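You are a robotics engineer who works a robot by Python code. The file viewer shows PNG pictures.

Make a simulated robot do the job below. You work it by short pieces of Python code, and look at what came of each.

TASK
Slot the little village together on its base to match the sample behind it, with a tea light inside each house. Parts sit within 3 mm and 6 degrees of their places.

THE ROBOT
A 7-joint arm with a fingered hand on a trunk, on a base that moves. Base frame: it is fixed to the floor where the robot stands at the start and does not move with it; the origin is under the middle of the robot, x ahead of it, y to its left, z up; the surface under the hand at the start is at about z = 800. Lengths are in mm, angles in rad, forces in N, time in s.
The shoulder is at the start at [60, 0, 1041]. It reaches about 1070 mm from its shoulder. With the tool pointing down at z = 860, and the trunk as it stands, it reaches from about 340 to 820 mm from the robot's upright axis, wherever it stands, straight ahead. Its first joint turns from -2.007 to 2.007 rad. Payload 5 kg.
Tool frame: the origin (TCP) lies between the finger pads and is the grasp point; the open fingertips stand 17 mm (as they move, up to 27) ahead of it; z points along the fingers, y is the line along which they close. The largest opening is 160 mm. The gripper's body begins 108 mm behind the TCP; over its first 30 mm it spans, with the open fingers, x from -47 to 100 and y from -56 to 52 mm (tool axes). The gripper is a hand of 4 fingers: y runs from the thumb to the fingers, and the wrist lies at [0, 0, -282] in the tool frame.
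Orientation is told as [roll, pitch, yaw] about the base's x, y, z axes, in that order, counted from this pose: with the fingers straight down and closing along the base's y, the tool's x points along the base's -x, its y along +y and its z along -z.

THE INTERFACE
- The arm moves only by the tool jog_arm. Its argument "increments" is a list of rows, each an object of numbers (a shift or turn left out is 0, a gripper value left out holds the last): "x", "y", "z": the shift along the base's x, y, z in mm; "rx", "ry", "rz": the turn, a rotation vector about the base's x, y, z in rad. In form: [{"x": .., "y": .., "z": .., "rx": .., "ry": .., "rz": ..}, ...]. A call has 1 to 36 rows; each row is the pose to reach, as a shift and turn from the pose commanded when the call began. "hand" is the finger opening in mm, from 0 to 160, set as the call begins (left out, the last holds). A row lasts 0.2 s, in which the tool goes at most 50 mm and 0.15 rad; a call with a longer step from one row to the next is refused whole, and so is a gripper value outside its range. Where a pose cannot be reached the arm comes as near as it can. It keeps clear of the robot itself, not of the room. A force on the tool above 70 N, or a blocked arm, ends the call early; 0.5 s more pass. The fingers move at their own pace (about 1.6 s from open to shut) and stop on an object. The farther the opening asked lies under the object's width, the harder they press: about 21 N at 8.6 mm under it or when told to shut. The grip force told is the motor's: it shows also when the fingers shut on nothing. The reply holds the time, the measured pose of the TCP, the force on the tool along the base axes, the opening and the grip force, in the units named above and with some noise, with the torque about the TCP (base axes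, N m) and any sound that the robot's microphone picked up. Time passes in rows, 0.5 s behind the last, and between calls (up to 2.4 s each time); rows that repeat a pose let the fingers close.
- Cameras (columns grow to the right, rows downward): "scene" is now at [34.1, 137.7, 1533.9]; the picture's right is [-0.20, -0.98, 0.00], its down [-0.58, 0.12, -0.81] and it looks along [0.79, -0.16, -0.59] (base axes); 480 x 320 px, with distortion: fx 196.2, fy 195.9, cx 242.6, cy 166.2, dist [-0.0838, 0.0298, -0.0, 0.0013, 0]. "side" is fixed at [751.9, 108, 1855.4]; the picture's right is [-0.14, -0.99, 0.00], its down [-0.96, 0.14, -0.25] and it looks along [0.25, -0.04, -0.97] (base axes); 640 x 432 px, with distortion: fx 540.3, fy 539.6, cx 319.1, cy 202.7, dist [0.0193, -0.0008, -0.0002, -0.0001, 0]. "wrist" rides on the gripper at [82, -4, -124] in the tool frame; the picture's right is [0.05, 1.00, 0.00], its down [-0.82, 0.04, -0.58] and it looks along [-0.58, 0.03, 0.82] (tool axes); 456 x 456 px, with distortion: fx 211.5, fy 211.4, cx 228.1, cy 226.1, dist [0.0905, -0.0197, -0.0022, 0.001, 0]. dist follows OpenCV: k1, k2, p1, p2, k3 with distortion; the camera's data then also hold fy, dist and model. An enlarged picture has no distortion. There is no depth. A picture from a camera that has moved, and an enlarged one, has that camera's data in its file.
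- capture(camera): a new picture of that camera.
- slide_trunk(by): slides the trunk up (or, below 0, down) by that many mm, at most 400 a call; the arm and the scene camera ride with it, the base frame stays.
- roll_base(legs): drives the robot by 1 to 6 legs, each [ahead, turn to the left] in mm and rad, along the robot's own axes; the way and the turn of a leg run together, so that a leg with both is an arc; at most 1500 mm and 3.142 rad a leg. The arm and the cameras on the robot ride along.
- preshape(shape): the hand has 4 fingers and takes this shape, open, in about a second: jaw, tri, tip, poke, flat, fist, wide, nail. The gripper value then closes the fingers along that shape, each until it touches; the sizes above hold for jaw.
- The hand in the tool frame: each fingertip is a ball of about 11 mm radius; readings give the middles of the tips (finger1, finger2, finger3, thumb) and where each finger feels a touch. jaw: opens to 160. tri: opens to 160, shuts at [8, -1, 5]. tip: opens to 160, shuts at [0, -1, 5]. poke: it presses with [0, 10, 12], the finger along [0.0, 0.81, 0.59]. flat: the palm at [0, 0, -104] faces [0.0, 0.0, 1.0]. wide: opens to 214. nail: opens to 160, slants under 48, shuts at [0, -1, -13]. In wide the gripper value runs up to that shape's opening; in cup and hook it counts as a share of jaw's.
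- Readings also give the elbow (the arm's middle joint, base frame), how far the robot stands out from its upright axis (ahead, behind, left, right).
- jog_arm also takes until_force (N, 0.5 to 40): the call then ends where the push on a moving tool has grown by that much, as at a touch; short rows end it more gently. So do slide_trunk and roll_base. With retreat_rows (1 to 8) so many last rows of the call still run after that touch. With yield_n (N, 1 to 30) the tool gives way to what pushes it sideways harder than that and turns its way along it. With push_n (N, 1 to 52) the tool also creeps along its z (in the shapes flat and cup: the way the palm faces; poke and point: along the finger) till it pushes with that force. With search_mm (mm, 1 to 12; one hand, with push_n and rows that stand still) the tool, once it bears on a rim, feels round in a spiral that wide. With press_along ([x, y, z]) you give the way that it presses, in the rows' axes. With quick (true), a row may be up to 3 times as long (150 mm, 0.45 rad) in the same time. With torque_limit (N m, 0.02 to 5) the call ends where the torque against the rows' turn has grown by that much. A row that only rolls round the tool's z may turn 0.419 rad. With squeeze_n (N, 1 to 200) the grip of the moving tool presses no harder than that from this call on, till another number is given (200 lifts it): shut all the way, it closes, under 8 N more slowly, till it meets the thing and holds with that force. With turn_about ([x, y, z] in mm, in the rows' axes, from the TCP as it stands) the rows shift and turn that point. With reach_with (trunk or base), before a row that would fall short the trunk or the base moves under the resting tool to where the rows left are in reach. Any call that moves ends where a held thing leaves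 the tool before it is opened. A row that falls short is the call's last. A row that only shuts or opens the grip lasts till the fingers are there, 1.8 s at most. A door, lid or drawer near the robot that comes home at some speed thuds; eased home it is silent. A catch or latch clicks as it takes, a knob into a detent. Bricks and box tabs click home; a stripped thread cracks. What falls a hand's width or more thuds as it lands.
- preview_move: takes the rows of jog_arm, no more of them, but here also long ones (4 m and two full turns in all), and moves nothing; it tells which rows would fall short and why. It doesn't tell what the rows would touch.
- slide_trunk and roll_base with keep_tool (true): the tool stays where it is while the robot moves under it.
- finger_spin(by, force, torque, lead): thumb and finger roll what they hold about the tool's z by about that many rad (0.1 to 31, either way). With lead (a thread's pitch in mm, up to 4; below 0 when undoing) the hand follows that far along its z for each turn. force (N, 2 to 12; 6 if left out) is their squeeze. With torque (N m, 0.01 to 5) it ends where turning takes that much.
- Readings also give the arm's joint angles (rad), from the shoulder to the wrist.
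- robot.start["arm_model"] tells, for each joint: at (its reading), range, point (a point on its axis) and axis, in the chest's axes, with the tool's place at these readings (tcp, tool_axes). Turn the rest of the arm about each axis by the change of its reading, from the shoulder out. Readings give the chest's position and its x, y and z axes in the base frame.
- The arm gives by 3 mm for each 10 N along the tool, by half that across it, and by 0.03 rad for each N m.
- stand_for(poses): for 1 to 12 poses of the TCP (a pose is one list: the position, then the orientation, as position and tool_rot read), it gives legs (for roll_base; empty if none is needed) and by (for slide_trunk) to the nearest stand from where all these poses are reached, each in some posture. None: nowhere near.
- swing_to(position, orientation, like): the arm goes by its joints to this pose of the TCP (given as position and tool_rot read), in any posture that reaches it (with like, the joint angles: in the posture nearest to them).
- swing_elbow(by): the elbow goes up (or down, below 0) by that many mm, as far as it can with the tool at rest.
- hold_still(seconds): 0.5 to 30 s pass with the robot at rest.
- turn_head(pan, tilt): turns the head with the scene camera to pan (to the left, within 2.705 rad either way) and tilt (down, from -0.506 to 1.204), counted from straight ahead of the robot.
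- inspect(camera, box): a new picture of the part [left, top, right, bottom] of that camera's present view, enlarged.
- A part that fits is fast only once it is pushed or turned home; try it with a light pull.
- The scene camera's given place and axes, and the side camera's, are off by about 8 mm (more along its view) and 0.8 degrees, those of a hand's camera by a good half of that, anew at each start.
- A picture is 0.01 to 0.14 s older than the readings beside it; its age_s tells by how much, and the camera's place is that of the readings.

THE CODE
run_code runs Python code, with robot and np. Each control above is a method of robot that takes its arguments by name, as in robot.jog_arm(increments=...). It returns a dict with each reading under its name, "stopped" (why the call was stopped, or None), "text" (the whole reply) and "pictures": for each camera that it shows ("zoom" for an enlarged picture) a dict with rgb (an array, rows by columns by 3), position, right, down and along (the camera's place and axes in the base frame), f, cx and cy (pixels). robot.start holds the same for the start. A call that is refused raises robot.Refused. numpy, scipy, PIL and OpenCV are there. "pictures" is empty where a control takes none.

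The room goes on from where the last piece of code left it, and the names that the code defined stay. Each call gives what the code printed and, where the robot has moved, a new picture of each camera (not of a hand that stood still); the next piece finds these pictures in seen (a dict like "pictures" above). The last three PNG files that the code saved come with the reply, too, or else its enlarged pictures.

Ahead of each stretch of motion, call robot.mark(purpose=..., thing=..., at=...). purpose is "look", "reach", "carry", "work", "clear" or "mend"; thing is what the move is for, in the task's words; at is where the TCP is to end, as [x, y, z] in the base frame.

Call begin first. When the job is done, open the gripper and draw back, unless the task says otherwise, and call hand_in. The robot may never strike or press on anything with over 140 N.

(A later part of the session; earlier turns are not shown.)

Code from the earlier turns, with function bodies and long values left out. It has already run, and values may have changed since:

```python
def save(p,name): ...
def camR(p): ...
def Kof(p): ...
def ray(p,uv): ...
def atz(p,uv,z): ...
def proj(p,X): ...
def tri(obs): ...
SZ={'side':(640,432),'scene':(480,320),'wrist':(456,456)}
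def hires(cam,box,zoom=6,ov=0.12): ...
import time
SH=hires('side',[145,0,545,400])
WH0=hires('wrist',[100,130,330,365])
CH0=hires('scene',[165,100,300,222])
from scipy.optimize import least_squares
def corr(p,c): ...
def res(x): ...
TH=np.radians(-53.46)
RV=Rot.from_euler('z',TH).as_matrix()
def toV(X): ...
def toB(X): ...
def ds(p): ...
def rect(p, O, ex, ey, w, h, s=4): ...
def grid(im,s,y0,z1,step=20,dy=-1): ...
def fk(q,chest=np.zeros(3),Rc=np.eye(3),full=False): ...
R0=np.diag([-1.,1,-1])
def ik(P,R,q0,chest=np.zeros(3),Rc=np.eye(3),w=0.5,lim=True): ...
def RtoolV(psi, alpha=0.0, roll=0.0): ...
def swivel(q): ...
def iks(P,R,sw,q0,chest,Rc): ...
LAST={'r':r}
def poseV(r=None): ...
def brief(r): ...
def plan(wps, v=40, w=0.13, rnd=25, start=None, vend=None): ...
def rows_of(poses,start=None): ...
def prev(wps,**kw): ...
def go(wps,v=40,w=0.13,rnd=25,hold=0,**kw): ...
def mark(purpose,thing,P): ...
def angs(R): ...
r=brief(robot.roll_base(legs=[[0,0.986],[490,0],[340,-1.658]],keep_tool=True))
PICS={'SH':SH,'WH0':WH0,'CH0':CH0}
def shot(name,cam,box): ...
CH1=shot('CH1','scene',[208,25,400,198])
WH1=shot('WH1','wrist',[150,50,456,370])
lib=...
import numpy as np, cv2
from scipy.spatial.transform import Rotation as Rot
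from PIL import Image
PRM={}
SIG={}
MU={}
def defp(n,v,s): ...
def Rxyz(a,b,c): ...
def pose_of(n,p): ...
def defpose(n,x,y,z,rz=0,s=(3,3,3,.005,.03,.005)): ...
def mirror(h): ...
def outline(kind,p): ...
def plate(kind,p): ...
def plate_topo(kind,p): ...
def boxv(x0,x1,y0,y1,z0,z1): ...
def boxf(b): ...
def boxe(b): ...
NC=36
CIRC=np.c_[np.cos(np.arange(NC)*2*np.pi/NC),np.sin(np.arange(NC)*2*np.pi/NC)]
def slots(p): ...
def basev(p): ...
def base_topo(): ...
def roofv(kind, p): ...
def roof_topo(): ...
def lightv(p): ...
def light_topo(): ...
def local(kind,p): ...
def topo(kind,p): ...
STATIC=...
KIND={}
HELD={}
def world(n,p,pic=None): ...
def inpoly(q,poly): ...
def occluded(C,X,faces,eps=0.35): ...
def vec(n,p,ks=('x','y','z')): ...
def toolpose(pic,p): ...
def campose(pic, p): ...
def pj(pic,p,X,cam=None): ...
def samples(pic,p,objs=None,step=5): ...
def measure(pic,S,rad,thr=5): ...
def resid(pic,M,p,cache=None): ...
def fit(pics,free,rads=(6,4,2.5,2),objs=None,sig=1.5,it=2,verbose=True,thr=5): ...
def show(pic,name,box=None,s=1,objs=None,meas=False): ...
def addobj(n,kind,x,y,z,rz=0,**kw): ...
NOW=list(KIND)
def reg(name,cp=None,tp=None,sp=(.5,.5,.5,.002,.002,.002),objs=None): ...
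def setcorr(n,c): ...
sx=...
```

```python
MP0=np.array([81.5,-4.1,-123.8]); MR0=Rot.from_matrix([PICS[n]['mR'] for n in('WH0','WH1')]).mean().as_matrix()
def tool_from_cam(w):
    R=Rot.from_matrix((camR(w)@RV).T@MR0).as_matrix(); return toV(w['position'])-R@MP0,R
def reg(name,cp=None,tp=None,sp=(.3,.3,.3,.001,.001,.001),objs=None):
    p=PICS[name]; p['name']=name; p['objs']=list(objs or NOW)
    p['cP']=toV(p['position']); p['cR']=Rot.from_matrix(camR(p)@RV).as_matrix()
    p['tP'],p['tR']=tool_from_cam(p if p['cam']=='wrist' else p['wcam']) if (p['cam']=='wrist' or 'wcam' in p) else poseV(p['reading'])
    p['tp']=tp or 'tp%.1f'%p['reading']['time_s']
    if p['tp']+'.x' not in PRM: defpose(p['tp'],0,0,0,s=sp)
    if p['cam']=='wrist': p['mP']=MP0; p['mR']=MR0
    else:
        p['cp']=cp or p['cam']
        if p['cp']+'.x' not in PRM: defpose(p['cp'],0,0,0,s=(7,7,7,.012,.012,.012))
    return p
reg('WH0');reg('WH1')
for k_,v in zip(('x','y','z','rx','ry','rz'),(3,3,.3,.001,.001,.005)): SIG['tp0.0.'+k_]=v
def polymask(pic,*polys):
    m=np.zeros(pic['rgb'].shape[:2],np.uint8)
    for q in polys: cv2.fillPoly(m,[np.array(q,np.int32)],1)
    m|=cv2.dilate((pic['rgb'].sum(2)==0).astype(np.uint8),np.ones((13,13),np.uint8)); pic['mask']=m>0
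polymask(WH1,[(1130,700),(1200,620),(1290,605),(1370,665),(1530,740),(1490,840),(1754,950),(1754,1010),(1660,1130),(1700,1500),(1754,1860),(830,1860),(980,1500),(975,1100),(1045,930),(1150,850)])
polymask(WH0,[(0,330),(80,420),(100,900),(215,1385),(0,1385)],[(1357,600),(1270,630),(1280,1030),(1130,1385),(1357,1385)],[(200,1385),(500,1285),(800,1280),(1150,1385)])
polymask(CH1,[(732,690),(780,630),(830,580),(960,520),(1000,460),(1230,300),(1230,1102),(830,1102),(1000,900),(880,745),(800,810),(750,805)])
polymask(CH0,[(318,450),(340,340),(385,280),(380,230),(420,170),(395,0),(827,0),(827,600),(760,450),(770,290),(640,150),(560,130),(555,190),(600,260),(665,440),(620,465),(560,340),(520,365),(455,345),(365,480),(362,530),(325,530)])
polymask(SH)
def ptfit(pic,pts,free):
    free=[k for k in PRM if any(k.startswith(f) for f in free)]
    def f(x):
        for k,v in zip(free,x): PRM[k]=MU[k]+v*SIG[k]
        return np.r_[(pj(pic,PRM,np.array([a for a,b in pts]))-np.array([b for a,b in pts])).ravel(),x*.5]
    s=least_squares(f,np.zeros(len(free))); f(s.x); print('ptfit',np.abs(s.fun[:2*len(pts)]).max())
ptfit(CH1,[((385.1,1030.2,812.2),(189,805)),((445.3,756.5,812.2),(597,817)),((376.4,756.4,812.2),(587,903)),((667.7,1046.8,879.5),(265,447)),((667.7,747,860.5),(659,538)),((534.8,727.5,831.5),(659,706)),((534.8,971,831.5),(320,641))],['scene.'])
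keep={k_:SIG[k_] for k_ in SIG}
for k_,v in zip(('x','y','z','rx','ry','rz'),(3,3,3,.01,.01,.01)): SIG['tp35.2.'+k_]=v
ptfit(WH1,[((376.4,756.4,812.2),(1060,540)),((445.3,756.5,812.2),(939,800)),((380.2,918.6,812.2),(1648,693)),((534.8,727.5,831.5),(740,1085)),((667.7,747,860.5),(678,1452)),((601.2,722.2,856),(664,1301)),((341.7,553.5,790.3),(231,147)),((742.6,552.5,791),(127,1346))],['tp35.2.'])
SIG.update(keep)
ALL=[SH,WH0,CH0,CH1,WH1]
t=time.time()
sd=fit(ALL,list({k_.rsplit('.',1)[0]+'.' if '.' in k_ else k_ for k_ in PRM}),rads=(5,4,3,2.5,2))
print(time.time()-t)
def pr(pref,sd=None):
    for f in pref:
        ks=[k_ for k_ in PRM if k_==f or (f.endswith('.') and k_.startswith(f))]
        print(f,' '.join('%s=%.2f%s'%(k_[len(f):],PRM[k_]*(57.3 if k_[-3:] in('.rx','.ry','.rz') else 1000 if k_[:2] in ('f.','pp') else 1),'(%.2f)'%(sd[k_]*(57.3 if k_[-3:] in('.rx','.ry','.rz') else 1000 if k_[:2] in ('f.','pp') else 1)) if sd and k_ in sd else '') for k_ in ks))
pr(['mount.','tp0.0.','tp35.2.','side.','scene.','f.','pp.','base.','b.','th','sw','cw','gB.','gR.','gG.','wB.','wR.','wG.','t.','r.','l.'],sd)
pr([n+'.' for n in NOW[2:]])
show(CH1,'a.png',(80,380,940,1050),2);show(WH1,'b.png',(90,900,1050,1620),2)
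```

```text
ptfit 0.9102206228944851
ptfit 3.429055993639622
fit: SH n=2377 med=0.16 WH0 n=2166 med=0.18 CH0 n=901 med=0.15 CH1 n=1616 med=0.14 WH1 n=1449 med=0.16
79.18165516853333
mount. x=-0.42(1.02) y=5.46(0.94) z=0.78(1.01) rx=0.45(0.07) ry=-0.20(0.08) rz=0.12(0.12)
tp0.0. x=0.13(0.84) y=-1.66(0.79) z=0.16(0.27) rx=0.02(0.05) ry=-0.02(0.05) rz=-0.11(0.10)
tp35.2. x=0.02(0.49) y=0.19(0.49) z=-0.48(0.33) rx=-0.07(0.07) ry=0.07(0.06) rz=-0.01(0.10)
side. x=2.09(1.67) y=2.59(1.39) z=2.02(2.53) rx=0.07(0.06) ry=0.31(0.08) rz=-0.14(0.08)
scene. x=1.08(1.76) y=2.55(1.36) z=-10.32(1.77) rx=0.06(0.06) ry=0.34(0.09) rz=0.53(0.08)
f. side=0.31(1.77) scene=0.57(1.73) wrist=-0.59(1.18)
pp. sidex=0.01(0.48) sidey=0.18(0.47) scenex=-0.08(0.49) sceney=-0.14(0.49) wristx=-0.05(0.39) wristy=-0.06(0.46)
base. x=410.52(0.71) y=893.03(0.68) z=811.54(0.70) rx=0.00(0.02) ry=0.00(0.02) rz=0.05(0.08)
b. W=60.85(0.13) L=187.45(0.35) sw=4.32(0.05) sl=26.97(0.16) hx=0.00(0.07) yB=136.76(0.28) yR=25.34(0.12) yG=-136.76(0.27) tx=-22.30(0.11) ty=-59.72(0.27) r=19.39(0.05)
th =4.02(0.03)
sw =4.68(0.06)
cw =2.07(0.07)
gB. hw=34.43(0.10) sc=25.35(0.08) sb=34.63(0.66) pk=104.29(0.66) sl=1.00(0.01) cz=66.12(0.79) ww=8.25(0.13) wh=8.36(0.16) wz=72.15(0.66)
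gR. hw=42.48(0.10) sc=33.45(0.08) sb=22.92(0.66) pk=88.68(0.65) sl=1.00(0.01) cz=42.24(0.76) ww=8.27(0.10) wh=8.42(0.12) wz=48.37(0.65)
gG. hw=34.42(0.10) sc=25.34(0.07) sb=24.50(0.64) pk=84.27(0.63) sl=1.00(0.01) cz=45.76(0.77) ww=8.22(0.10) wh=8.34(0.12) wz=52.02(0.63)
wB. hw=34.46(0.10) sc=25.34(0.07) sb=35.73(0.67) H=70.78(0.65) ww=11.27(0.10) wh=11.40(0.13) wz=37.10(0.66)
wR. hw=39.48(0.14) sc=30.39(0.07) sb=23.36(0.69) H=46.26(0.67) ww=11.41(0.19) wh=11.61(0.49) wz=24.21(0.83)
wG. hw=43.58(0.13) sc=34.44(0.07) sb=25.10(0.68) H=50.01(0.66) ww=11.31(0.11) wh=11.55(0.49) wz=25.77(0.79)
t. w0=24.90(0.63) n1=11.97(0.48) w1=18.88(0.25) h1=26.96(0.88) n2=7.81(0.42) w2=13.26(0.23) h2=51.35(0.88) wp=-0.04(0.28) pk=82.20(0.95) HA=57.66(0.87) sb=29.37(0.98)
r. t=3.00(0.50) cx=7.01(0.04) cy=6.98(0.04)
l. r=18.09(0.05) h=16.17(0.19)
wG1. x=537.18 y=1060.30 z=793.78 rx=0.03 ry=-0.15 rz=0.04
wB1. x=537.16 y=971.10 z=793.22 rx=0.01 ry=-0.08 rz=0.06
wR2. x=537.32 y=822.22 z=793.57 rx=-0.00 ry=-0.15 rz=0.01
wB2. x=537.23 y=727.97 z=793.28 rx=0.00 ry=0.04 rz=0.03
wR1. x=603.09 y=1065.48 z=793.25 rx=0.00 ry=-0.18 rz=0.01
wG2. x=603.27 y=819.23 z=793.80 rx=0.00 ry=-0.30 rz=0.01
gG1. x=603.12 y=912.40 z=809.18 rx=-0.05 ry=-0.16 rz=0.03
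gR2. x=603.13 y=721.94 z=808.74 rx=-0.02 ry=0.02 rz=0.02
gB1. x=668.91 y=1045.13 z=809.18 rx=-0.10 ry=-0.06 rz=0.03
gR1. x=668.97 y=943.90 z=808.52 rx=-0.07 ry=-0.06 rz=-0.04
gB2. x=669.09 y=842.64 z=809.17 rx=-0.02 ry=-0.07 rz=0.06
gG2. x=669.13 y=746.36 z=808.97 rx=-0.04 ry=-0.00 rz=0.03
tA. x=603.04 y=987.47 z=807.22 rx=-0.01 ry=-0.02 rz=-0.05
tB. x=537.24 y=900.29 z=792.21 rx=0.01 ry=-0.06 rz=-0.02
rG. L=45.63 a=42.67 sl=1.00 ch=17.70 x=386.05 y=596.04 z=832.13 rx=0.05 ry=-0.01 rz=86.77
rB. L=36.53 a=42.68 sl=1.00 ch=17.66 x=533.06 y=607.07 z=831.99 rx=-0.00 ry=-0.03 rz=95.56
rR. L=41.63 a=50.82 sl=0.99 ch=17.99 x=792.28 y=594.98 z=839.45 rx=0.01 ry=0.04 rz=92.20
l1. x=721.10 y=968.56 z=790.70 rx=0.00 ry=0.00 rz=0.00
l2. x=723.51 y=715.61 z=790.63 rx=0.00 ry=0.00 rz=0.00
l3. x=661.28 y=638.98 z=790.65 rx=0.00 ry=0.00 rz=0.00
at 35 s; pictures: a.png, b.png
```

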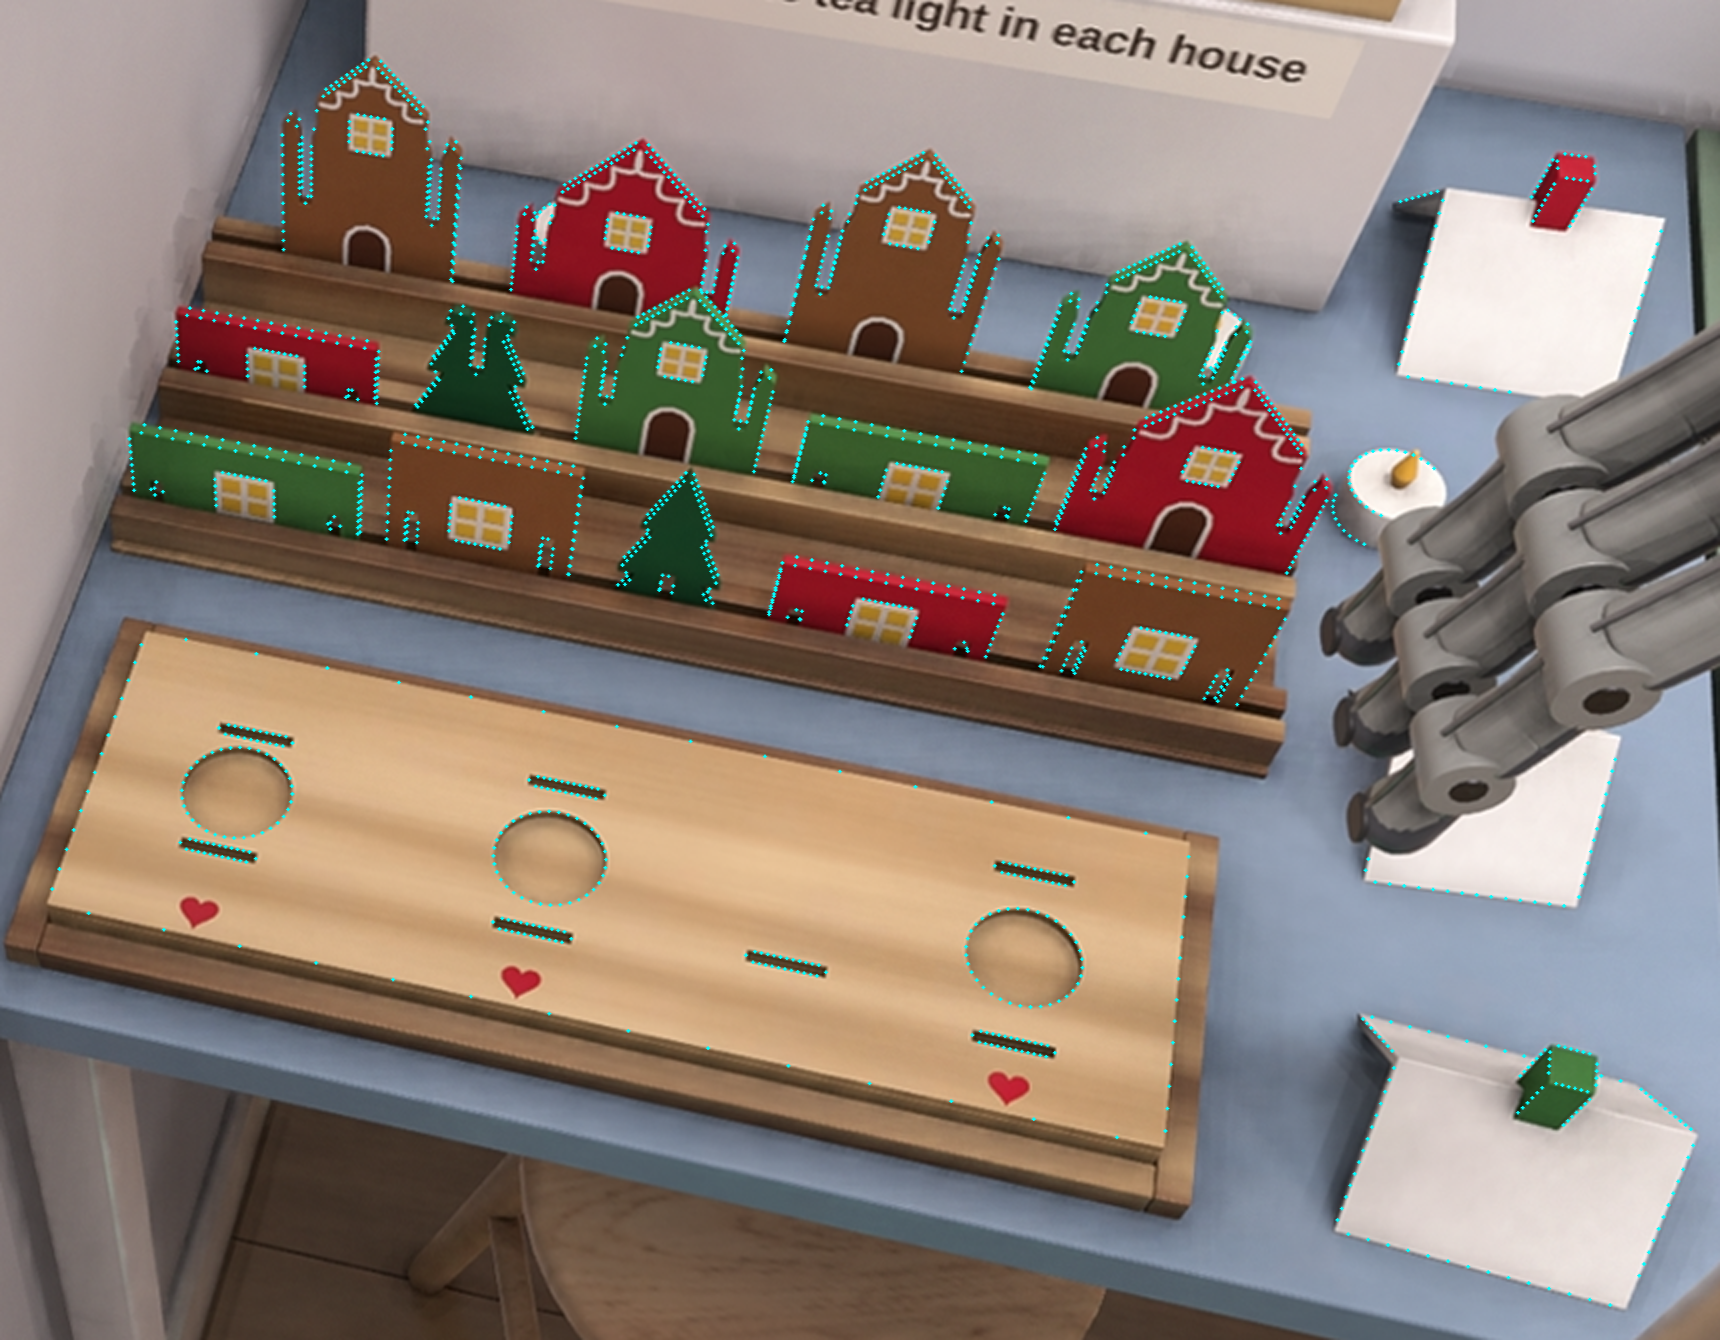

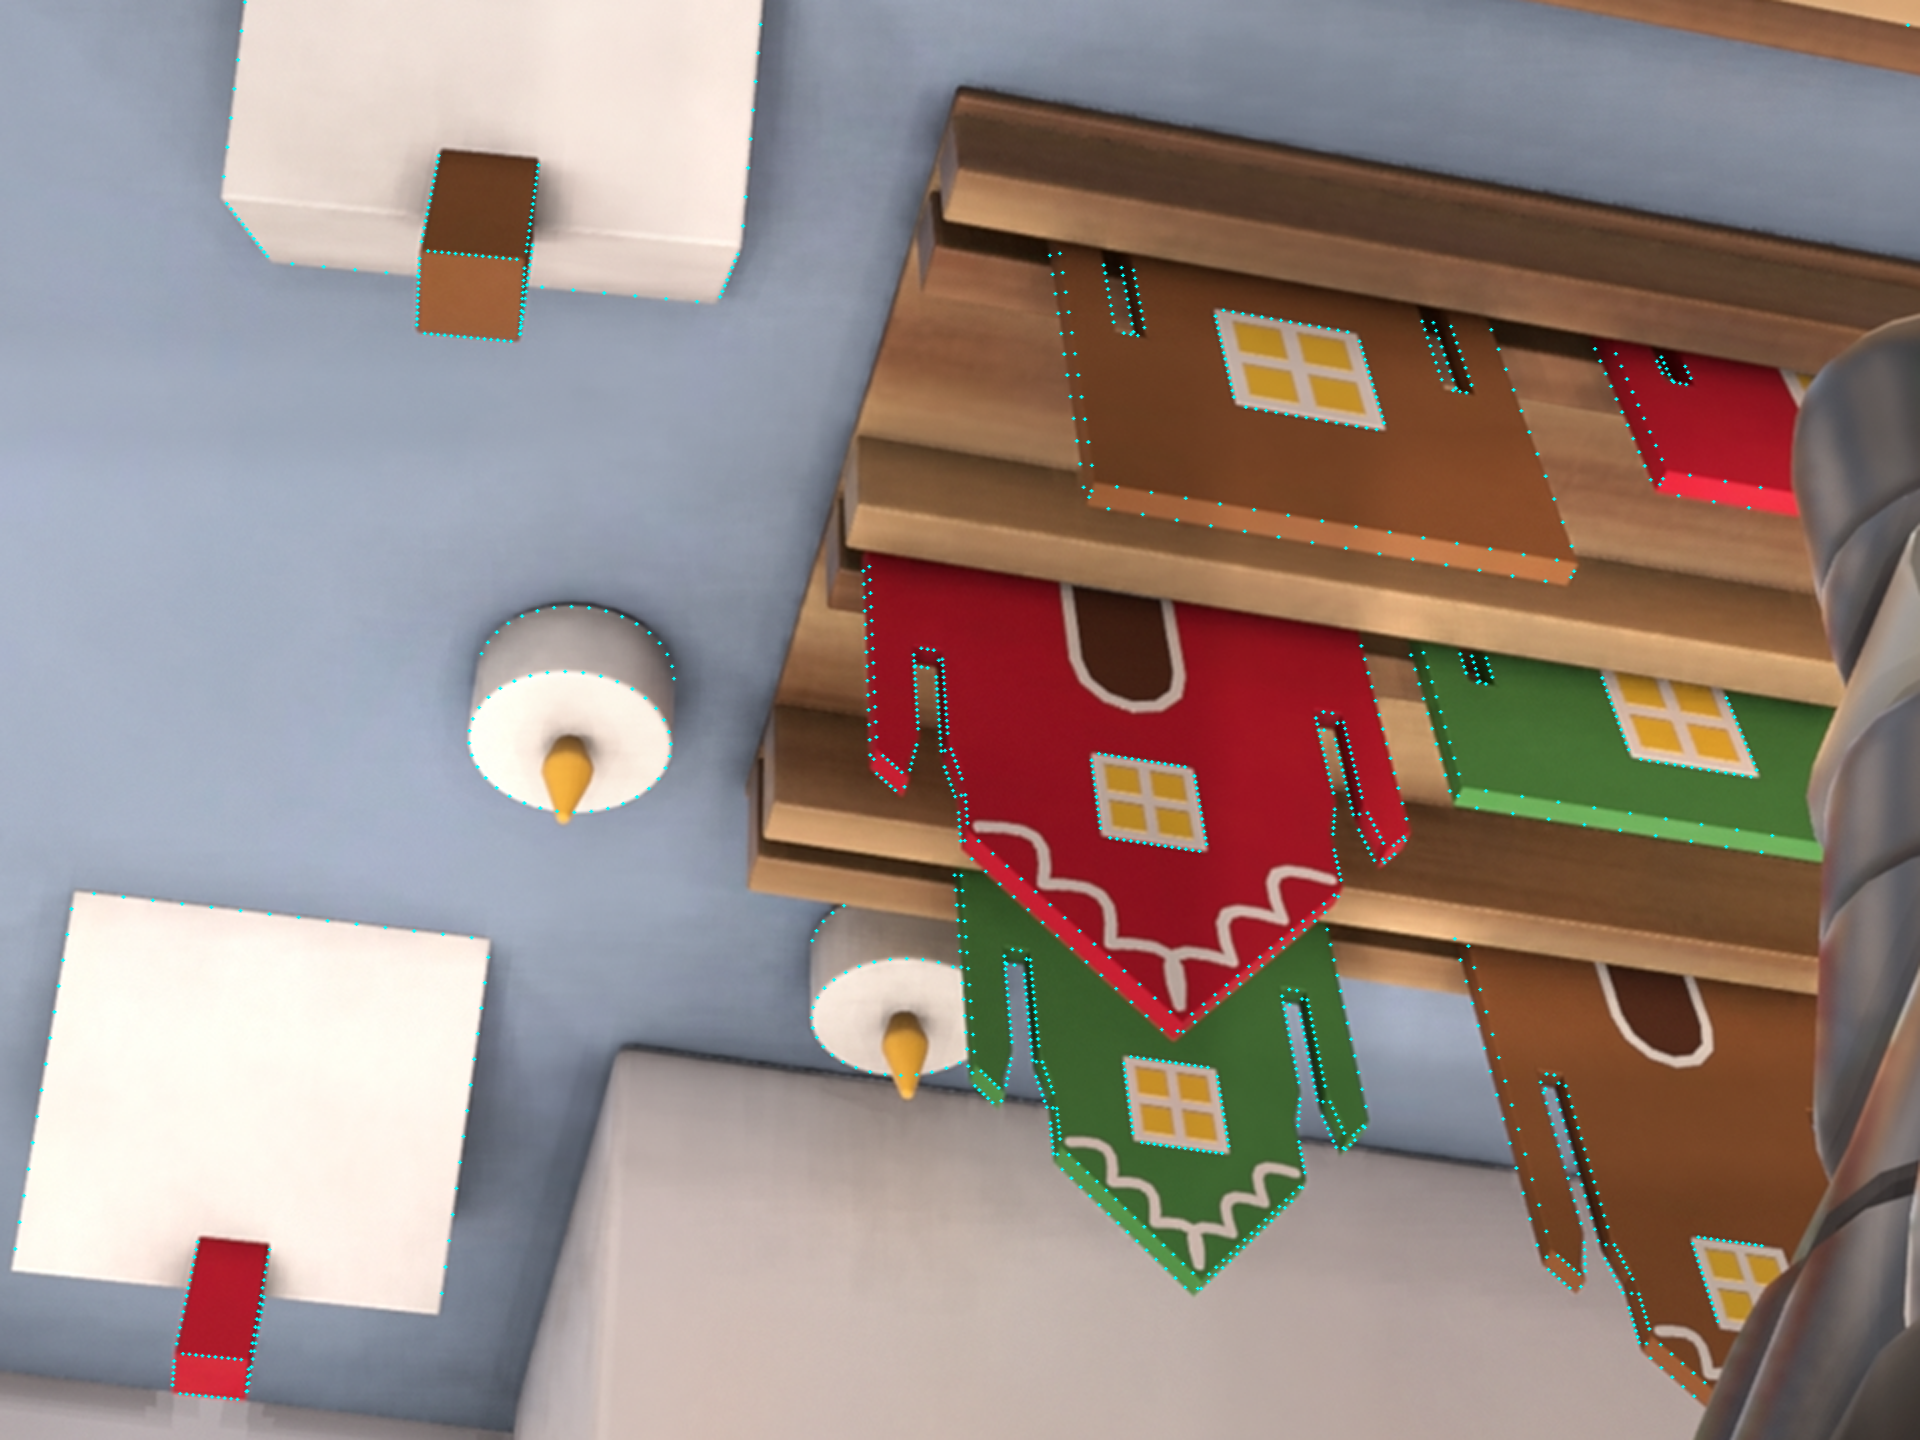

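```python
def hf(r=None):
    r=r or LAST['r']; print('tips',np.array(r['fingertips']).tolist())
def tool():
    w=robot.capture(camera='wrist')['pictures']['wrist']; return tool_from_cam(w)
def shot(name,cam,box,**kw):
    p=hires(cam,box); p['reading']={k:v for k,v in LAST['r'].items() if k!='pictures'}
    if cam!='wrist': p['wcam']={k:v for k,v in robot.capture(camera='wrist')['pictures']['wrist'].items() if k!='rgb'}
    PICS[name]=p; reg(name,**kw); polymask(p); return p
L=vec('l3',PRM)
mark('reach','tea light',(L[0],L[1],809))
wp_=[((L[0]-15,L[1]-2,955),RtoolV(-112)),((L[0],L[1],860),RtoolV(-120))]
prev(wp_)
r=go(wp_,hand=52)
P,R=tool();print(P,angs(R))
```

```text
every row is in reach
fingertips at the last pose, as now bent (base frame): [[947.0, -236.0, 854.0], [917.0, -240.0, 854.0], [887.0, -243.0, 854.0], [897.0, -59.0, 856.0]]
t 39.8 V [659.42 641.11 859.4 ] ang [-119.69    0.11    0.23] F(V) [0.56 0.08 0.2 ] T(V) [-0.02 -0.03 -0.01] w 52.4 grip 0.0 stop None
   q [0.426, 0.695, 0.024, 1.426, -0.349, 1.201, 0.035] elbow [ 308.  698. 1315.] chest z 1040.6
   fingertips: [[30.4, 36.4, 5.7], [0.9, 37.1, 6.6], [-29.9, 36.4, 5.7], [0.5, -39.2, 4.5]] | joints allow a turn about the tool's z of: [4.538, -3.316]
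[661.84 642.37 859.69] [-119.81   -0.01    0.01]
at 40 s; pictures: scene, wrist, side
```

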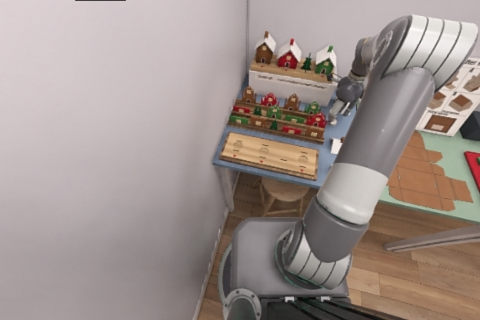

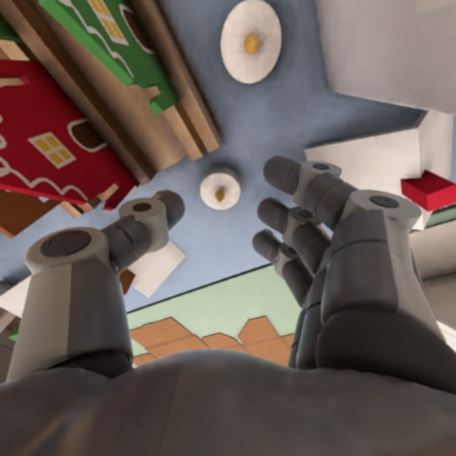

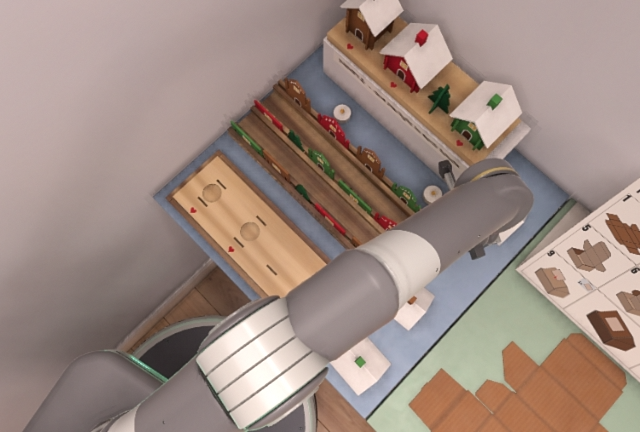

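```python
WH2=shot('WH2','wrist',[0,0,456,300])
save(WH2,'a.png');print(WH2['rgb'].shape)
Image.fromarray(cv2.resize(show(WH2,None),None,fx=.75,fy=.75,interpolation=cv2.INTER_AREA)).save('a.png')
```

```text
(1720, 2585, 3)
at 40 s; pictures: a.png
```

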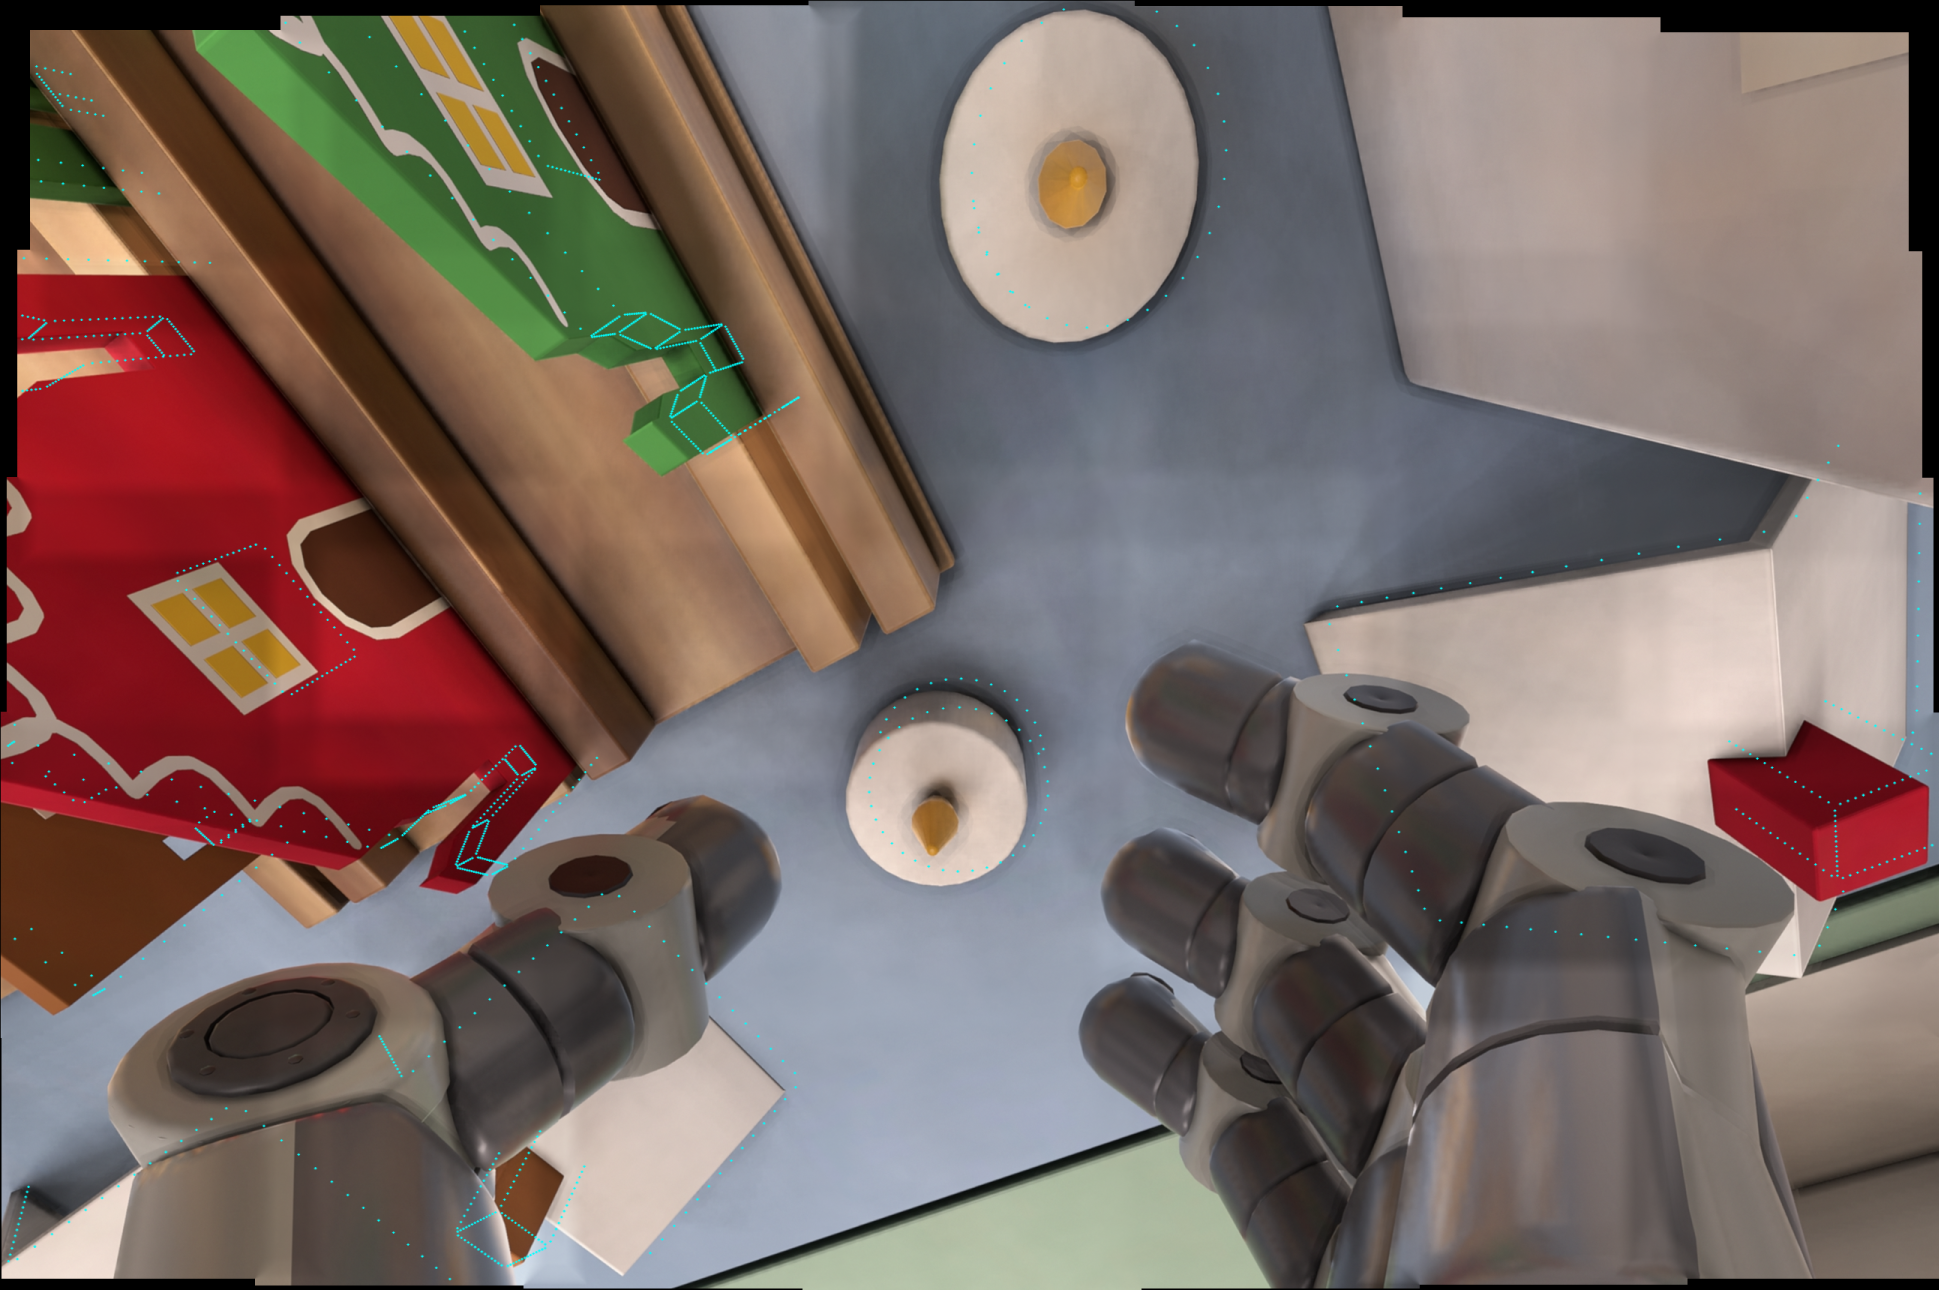

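```python
def sc(l,s=0.75): return [(a/s,b/s) for a,b in l]
polymask(WH2,sc([(1115,700),(1190,630),(1300,665),(1480,700),(1540,795),(1810,870),(1820,1290),(1250,1290),(1070,1040),(1095,870)]),sc([(790,870),(710,785),(620,825),(480,860),(410,970),(200,970),(95,1090),(110,1290),(530,1290),(500,1170),(715,1050)]))
def wpt(n,i): return world(n,PRM)[i]
def freept(pic,pts):
    tp=pic['tp'];keep={k_:SIG[k_] for k_ in SIG}
    for k_,v in zip(('x','y','z','rx','ry','rz'),(4,4,4,.01,.01,.01)): SIG[tp+'.'+k_]=v
    ptfit(pic,pts,[tp+'.']); SIG.update(keep); pr([tp+'.'])
def wc(n,side):
    V=world(n,PRM); return (V[-4:] if side>0 else V[-8:-4]).mean(0)
pts=[(vec('l2',PRM)+[0,0,16.2],(1069,176)),(vec('l3',PRM)+[0,0,16.2],(937,802)),(wc('gR2',1),(226,637))]
V=world('rR',PRM); print(pj(WH2,PRM,V)*.75)
V2=world('rB',PRM); print(pj(WH2,PRM,V2)[:12]*.75)
```

```text
[[1814.12  956.71]
 [1427.72  918.9 ]
 [1433.19  910.6 ]
 [1797.99  943.62]
 [1896.81  724.45]
 [1916.31  723.63]
 [1789.31  526.9 ]
 [1323.99  608.3 ]
 [1331.29  600.  ]
 [1768.81  520.7 ]
 [1898.    310.92]
 [1922.68  303.75]
 [1823.17  769.35]
 [1819.98  698.27]
 [1724.37  738.12]
 [1731.59  805.74]
 [1945.17  840.01]
 [1947.98  761.82]
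 [1834.4   805.72]
 [1837.24  879.56]]
[[ 642.66 1261.17]
 [ 580.28 1190.29]
 [ 587.63 1182.39]
 [ 647.46 1247.31]
 [ 796.75 1077.49]
 [ 801.57 1079.73]
 [ 403.25 1079.57]
 [ 377.72 1033.34]
 [ 386.95 1024.98]
 [ 412.84 1066.35]
 [ 605.92  885.96]
 [ 609.47  886.51]]
at 40 s; pictures: none, as the robot has not moved
```

```python
pts+=[(V[7],(1306,624)),(V[6],(1772,548)),(V[0],(1802,976)),(V2[5],(786,1092)),(V2[0],(622,1275)),(V[19],(1820,899)),(V[18],(1816,822))]
pts=[(a,np.array(b)/.75) for a,b in pts[:-1]]
freept(WH2,pts)
ALL=[SH,WH0,CH0,CH1,WH1,WH2]
FREEALL=lambda: list({k_.rsplit('.',1)[0]+'.' if '.' in k_ else k_ for k_ in PRM})
sd=fit(ALL,FREEALL(),rads=(8,4,2.5,2))
pr(['mount.','tp0.0.','tp35.2.',WH2['tp']+'.','side.','scene.','f.','pp.','base.','b.','th','sw','cw','l.','l3.','r.'],sd)
im=show(WH2,None)
Pt,Rt=toolpose(WH2,PRM)
for t_ in WH2['reading']['fingertips']:
    X=Pt+Rt@np.array(t_); q=pj(WH2,PRM,X[None])[0]; C,Rc_=campose(WH2,PRM); d=(X-C)@Rc_[2]
    cv2.circle(im,(int(q[0]),int(q[1])),int(11*WH2['f']/d),(255,0,0),2)
Image.fromarray(cv2.resize(im,None,fx=.75,fy=.75,interpolation=cv2.INTER_AREA)).save('a.png')
```

```text
ptfit 8.583565297218996
tp39.8. x=4.47 y=-0.84 z=-3.72 rx=-0.26 ry=0.18 rz=0.09
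fit: SH n=2348 med=0.17 WH0 n=2178 med=0.18 CH0 n=893 med=0.14 CH1 n=1618 med=0.16 WH1 n=1438 med=0.17 WH2 n=862 med=0.22
mount. x=0.61(0.43) y=7.64(0.41) z=3.84(0.75) rx=0.52(0.04) ry=-0.25(0.05) rz=0.17(0.08)
tp0.0. x=1.14(0.57) y=0.68(0.57) z=0.43(0.26) rx=0.01(0.05) ry=-0.05(0.05) rz=-0.15(0.05)
tp35.2. x=0.37(0.46) y=-0.12(0.46) z=0.58(0.25) rx=-0.01(0.05) ry=0.02(0.05) rz=-0.05(0.05)
tp39.8. x=0.20(0.29) y=0.05(0.29) z=-0.68(0.26) rx=0.01(0.05) ry=-0.02(0.05) rz=0.01(0.05)
side. x=-0.94(1.11) y=3.83(1.09) z=-2.54(2.21) rx=0.06(0.06) ry=0.18(0.06) rz=-0.24(0.07)
scene. x=0.85(1.40) y=3.64(1.16) z=-14.03(1.50) rx=0.05(0.05) ry=0.22(0.06) rz=0.43(0.07)
f. side=0.34(1.74) scene=0.78(1.72) wrist=-2.22(0.85)
pp. sidex=0.06(0.47) sidey=0.13(0.47) scenex=-0.07(0.49) sceney=-0.16(0.49) wristx=-0.02(0.37) wristy=-0.26(0.44)
base. x=409.87(0.48) y=893.21(0.50) z=811.39(0.67) rx=0.00(0.02) ry=-0.00(0.02) rz=-0.04(0.07)
b. W=60.62(0.10) L=186.68(0.27) sw=4.30(0.05) sl=26.86(0.16) hx=-0.02(0.07) yB=136.19(0.22) yR=25.21(0.12) yG=-136.20(0.21) tx=-22.24(0.10) ty=-59.52(0.26) r=19.31(0.04)
th =3.95(0.02)
sw =4.67(0.03)
cw =2.02(0.02)
l. r=18.05(0.03) h=16.13(0.17)
l3. x=659.18(0.34) y=639.83(0.33) z=791.10(0.68) rx=0.00 ry=0.00 rz=0.00
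r. t=3.00(0.50) cx=6.95(0.03) cy=6.94(0.03)
at 40 s; pictures: a.png
```

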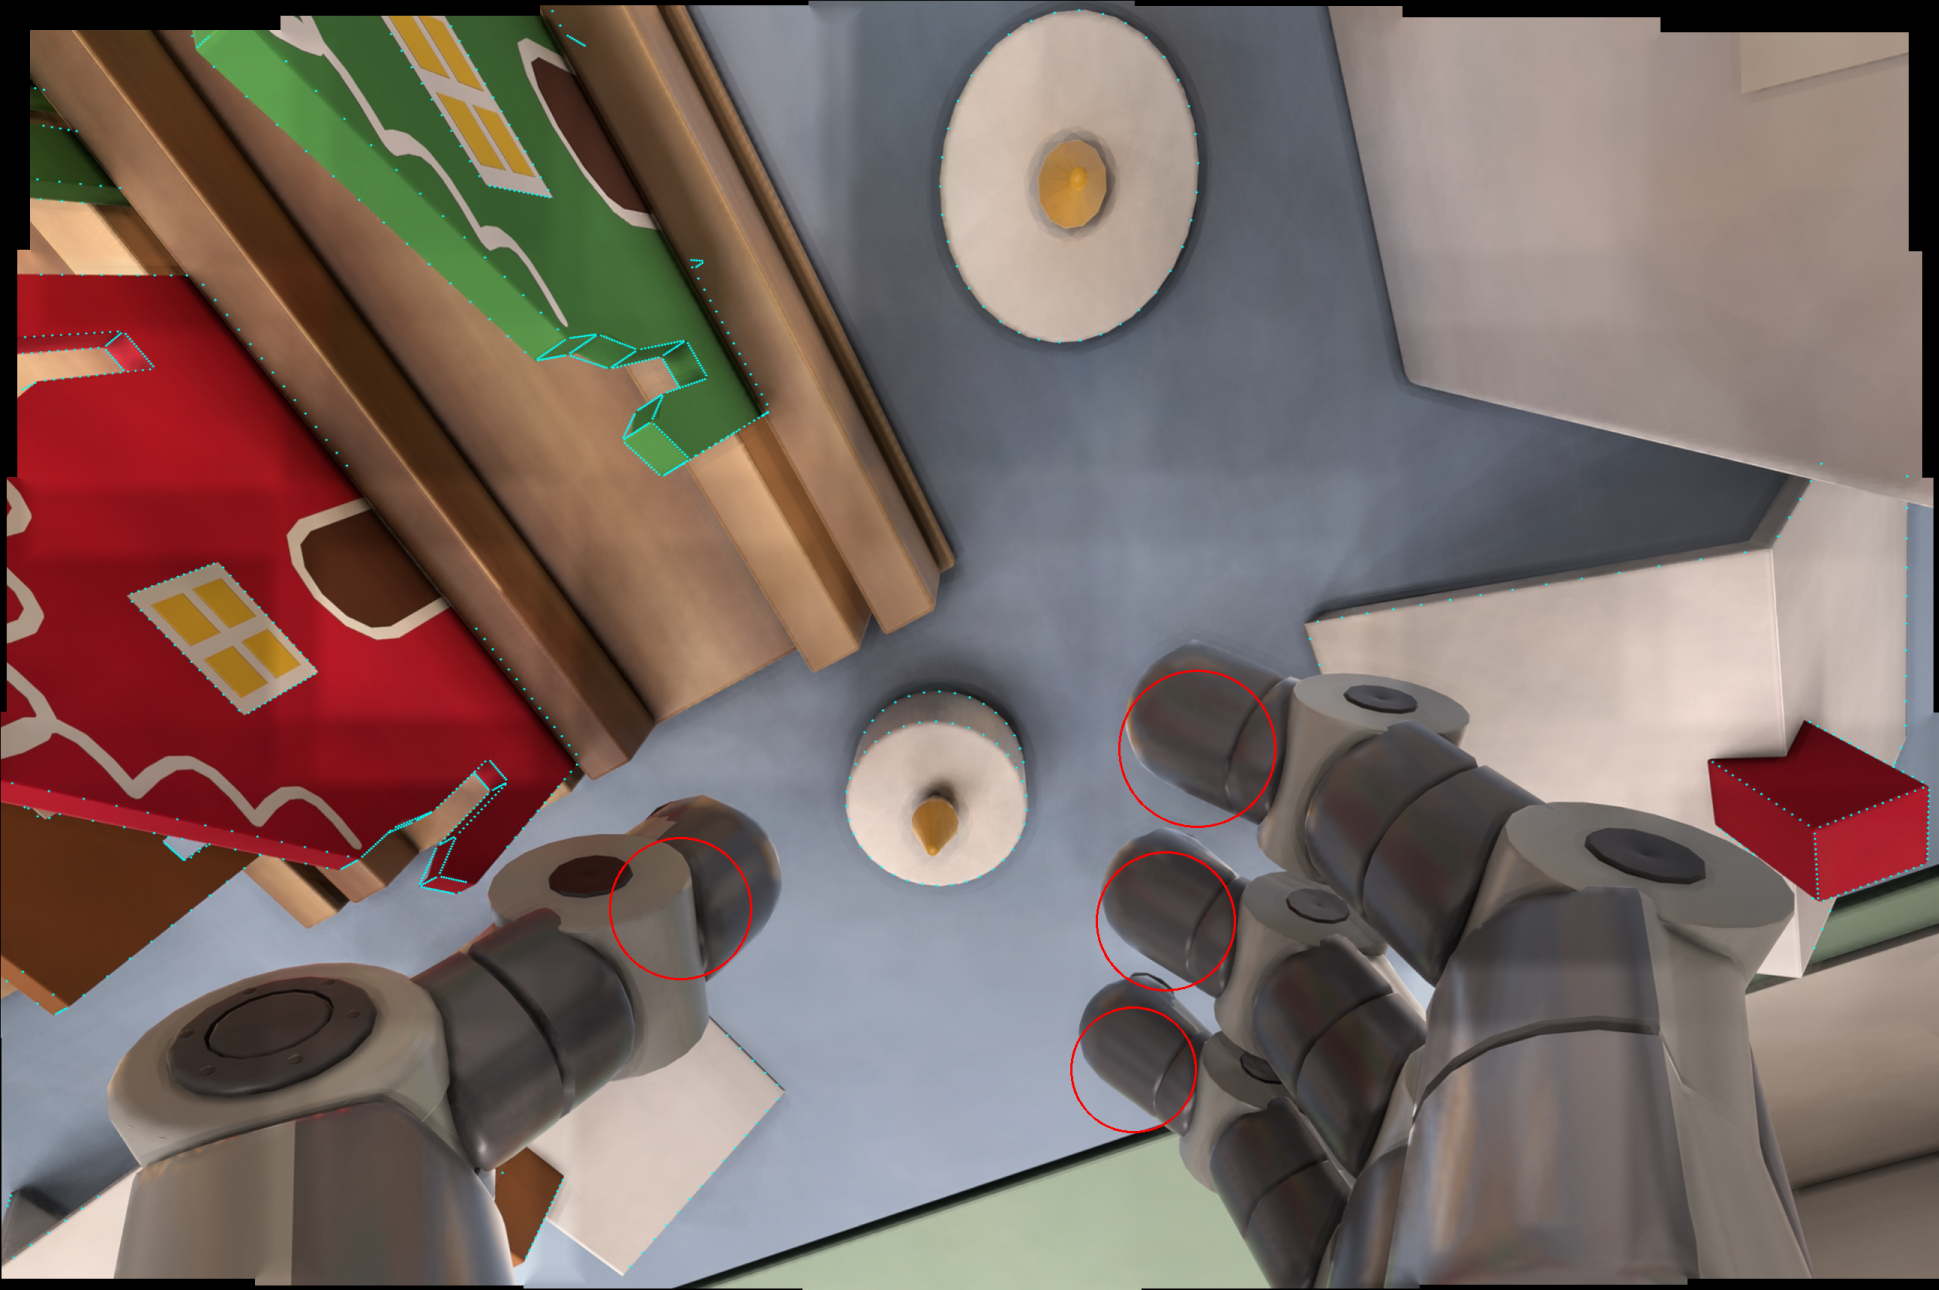

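```python
def crop(pic,box,s,step=20):
    x0,y0,x1,y1=box; im=cv2.resize(pic['rgb'][y0:y1,x0:x1],None,fx=s,fy=s,interpolation=cv2.INTER_CUBIC)
    for x in range(-(-x0//step)*step,x1,step):
        c=int((x-x0+.5)*s); cv2.line(im,(c,0),(c,8),(0,0,0),1); cv2.putText(im,str(x),(c-14,20),0,.35,(0,0,0),1)
    for y in range(-(-y0//step)*step,y1,step):
        c=int((y-y0+.5)*s); cv2.line(im,(0,c),(8,c),(0,0,0),1); cv2.putText(im,str(y),(10,c+4),0,.35,(0,0,0),1)
    return im
Image.fromarray(np.hstack([crop(WH2,(780,820,1100,1620),2),crop(WH2,(1400,820,1800,1620),2)])).save('a.png')
Image.fromarray(crop(WH1,(950,580,1400,1300),2)).save('b.png')
```

```text
at 40 s; pictures: a.png, b.png
```

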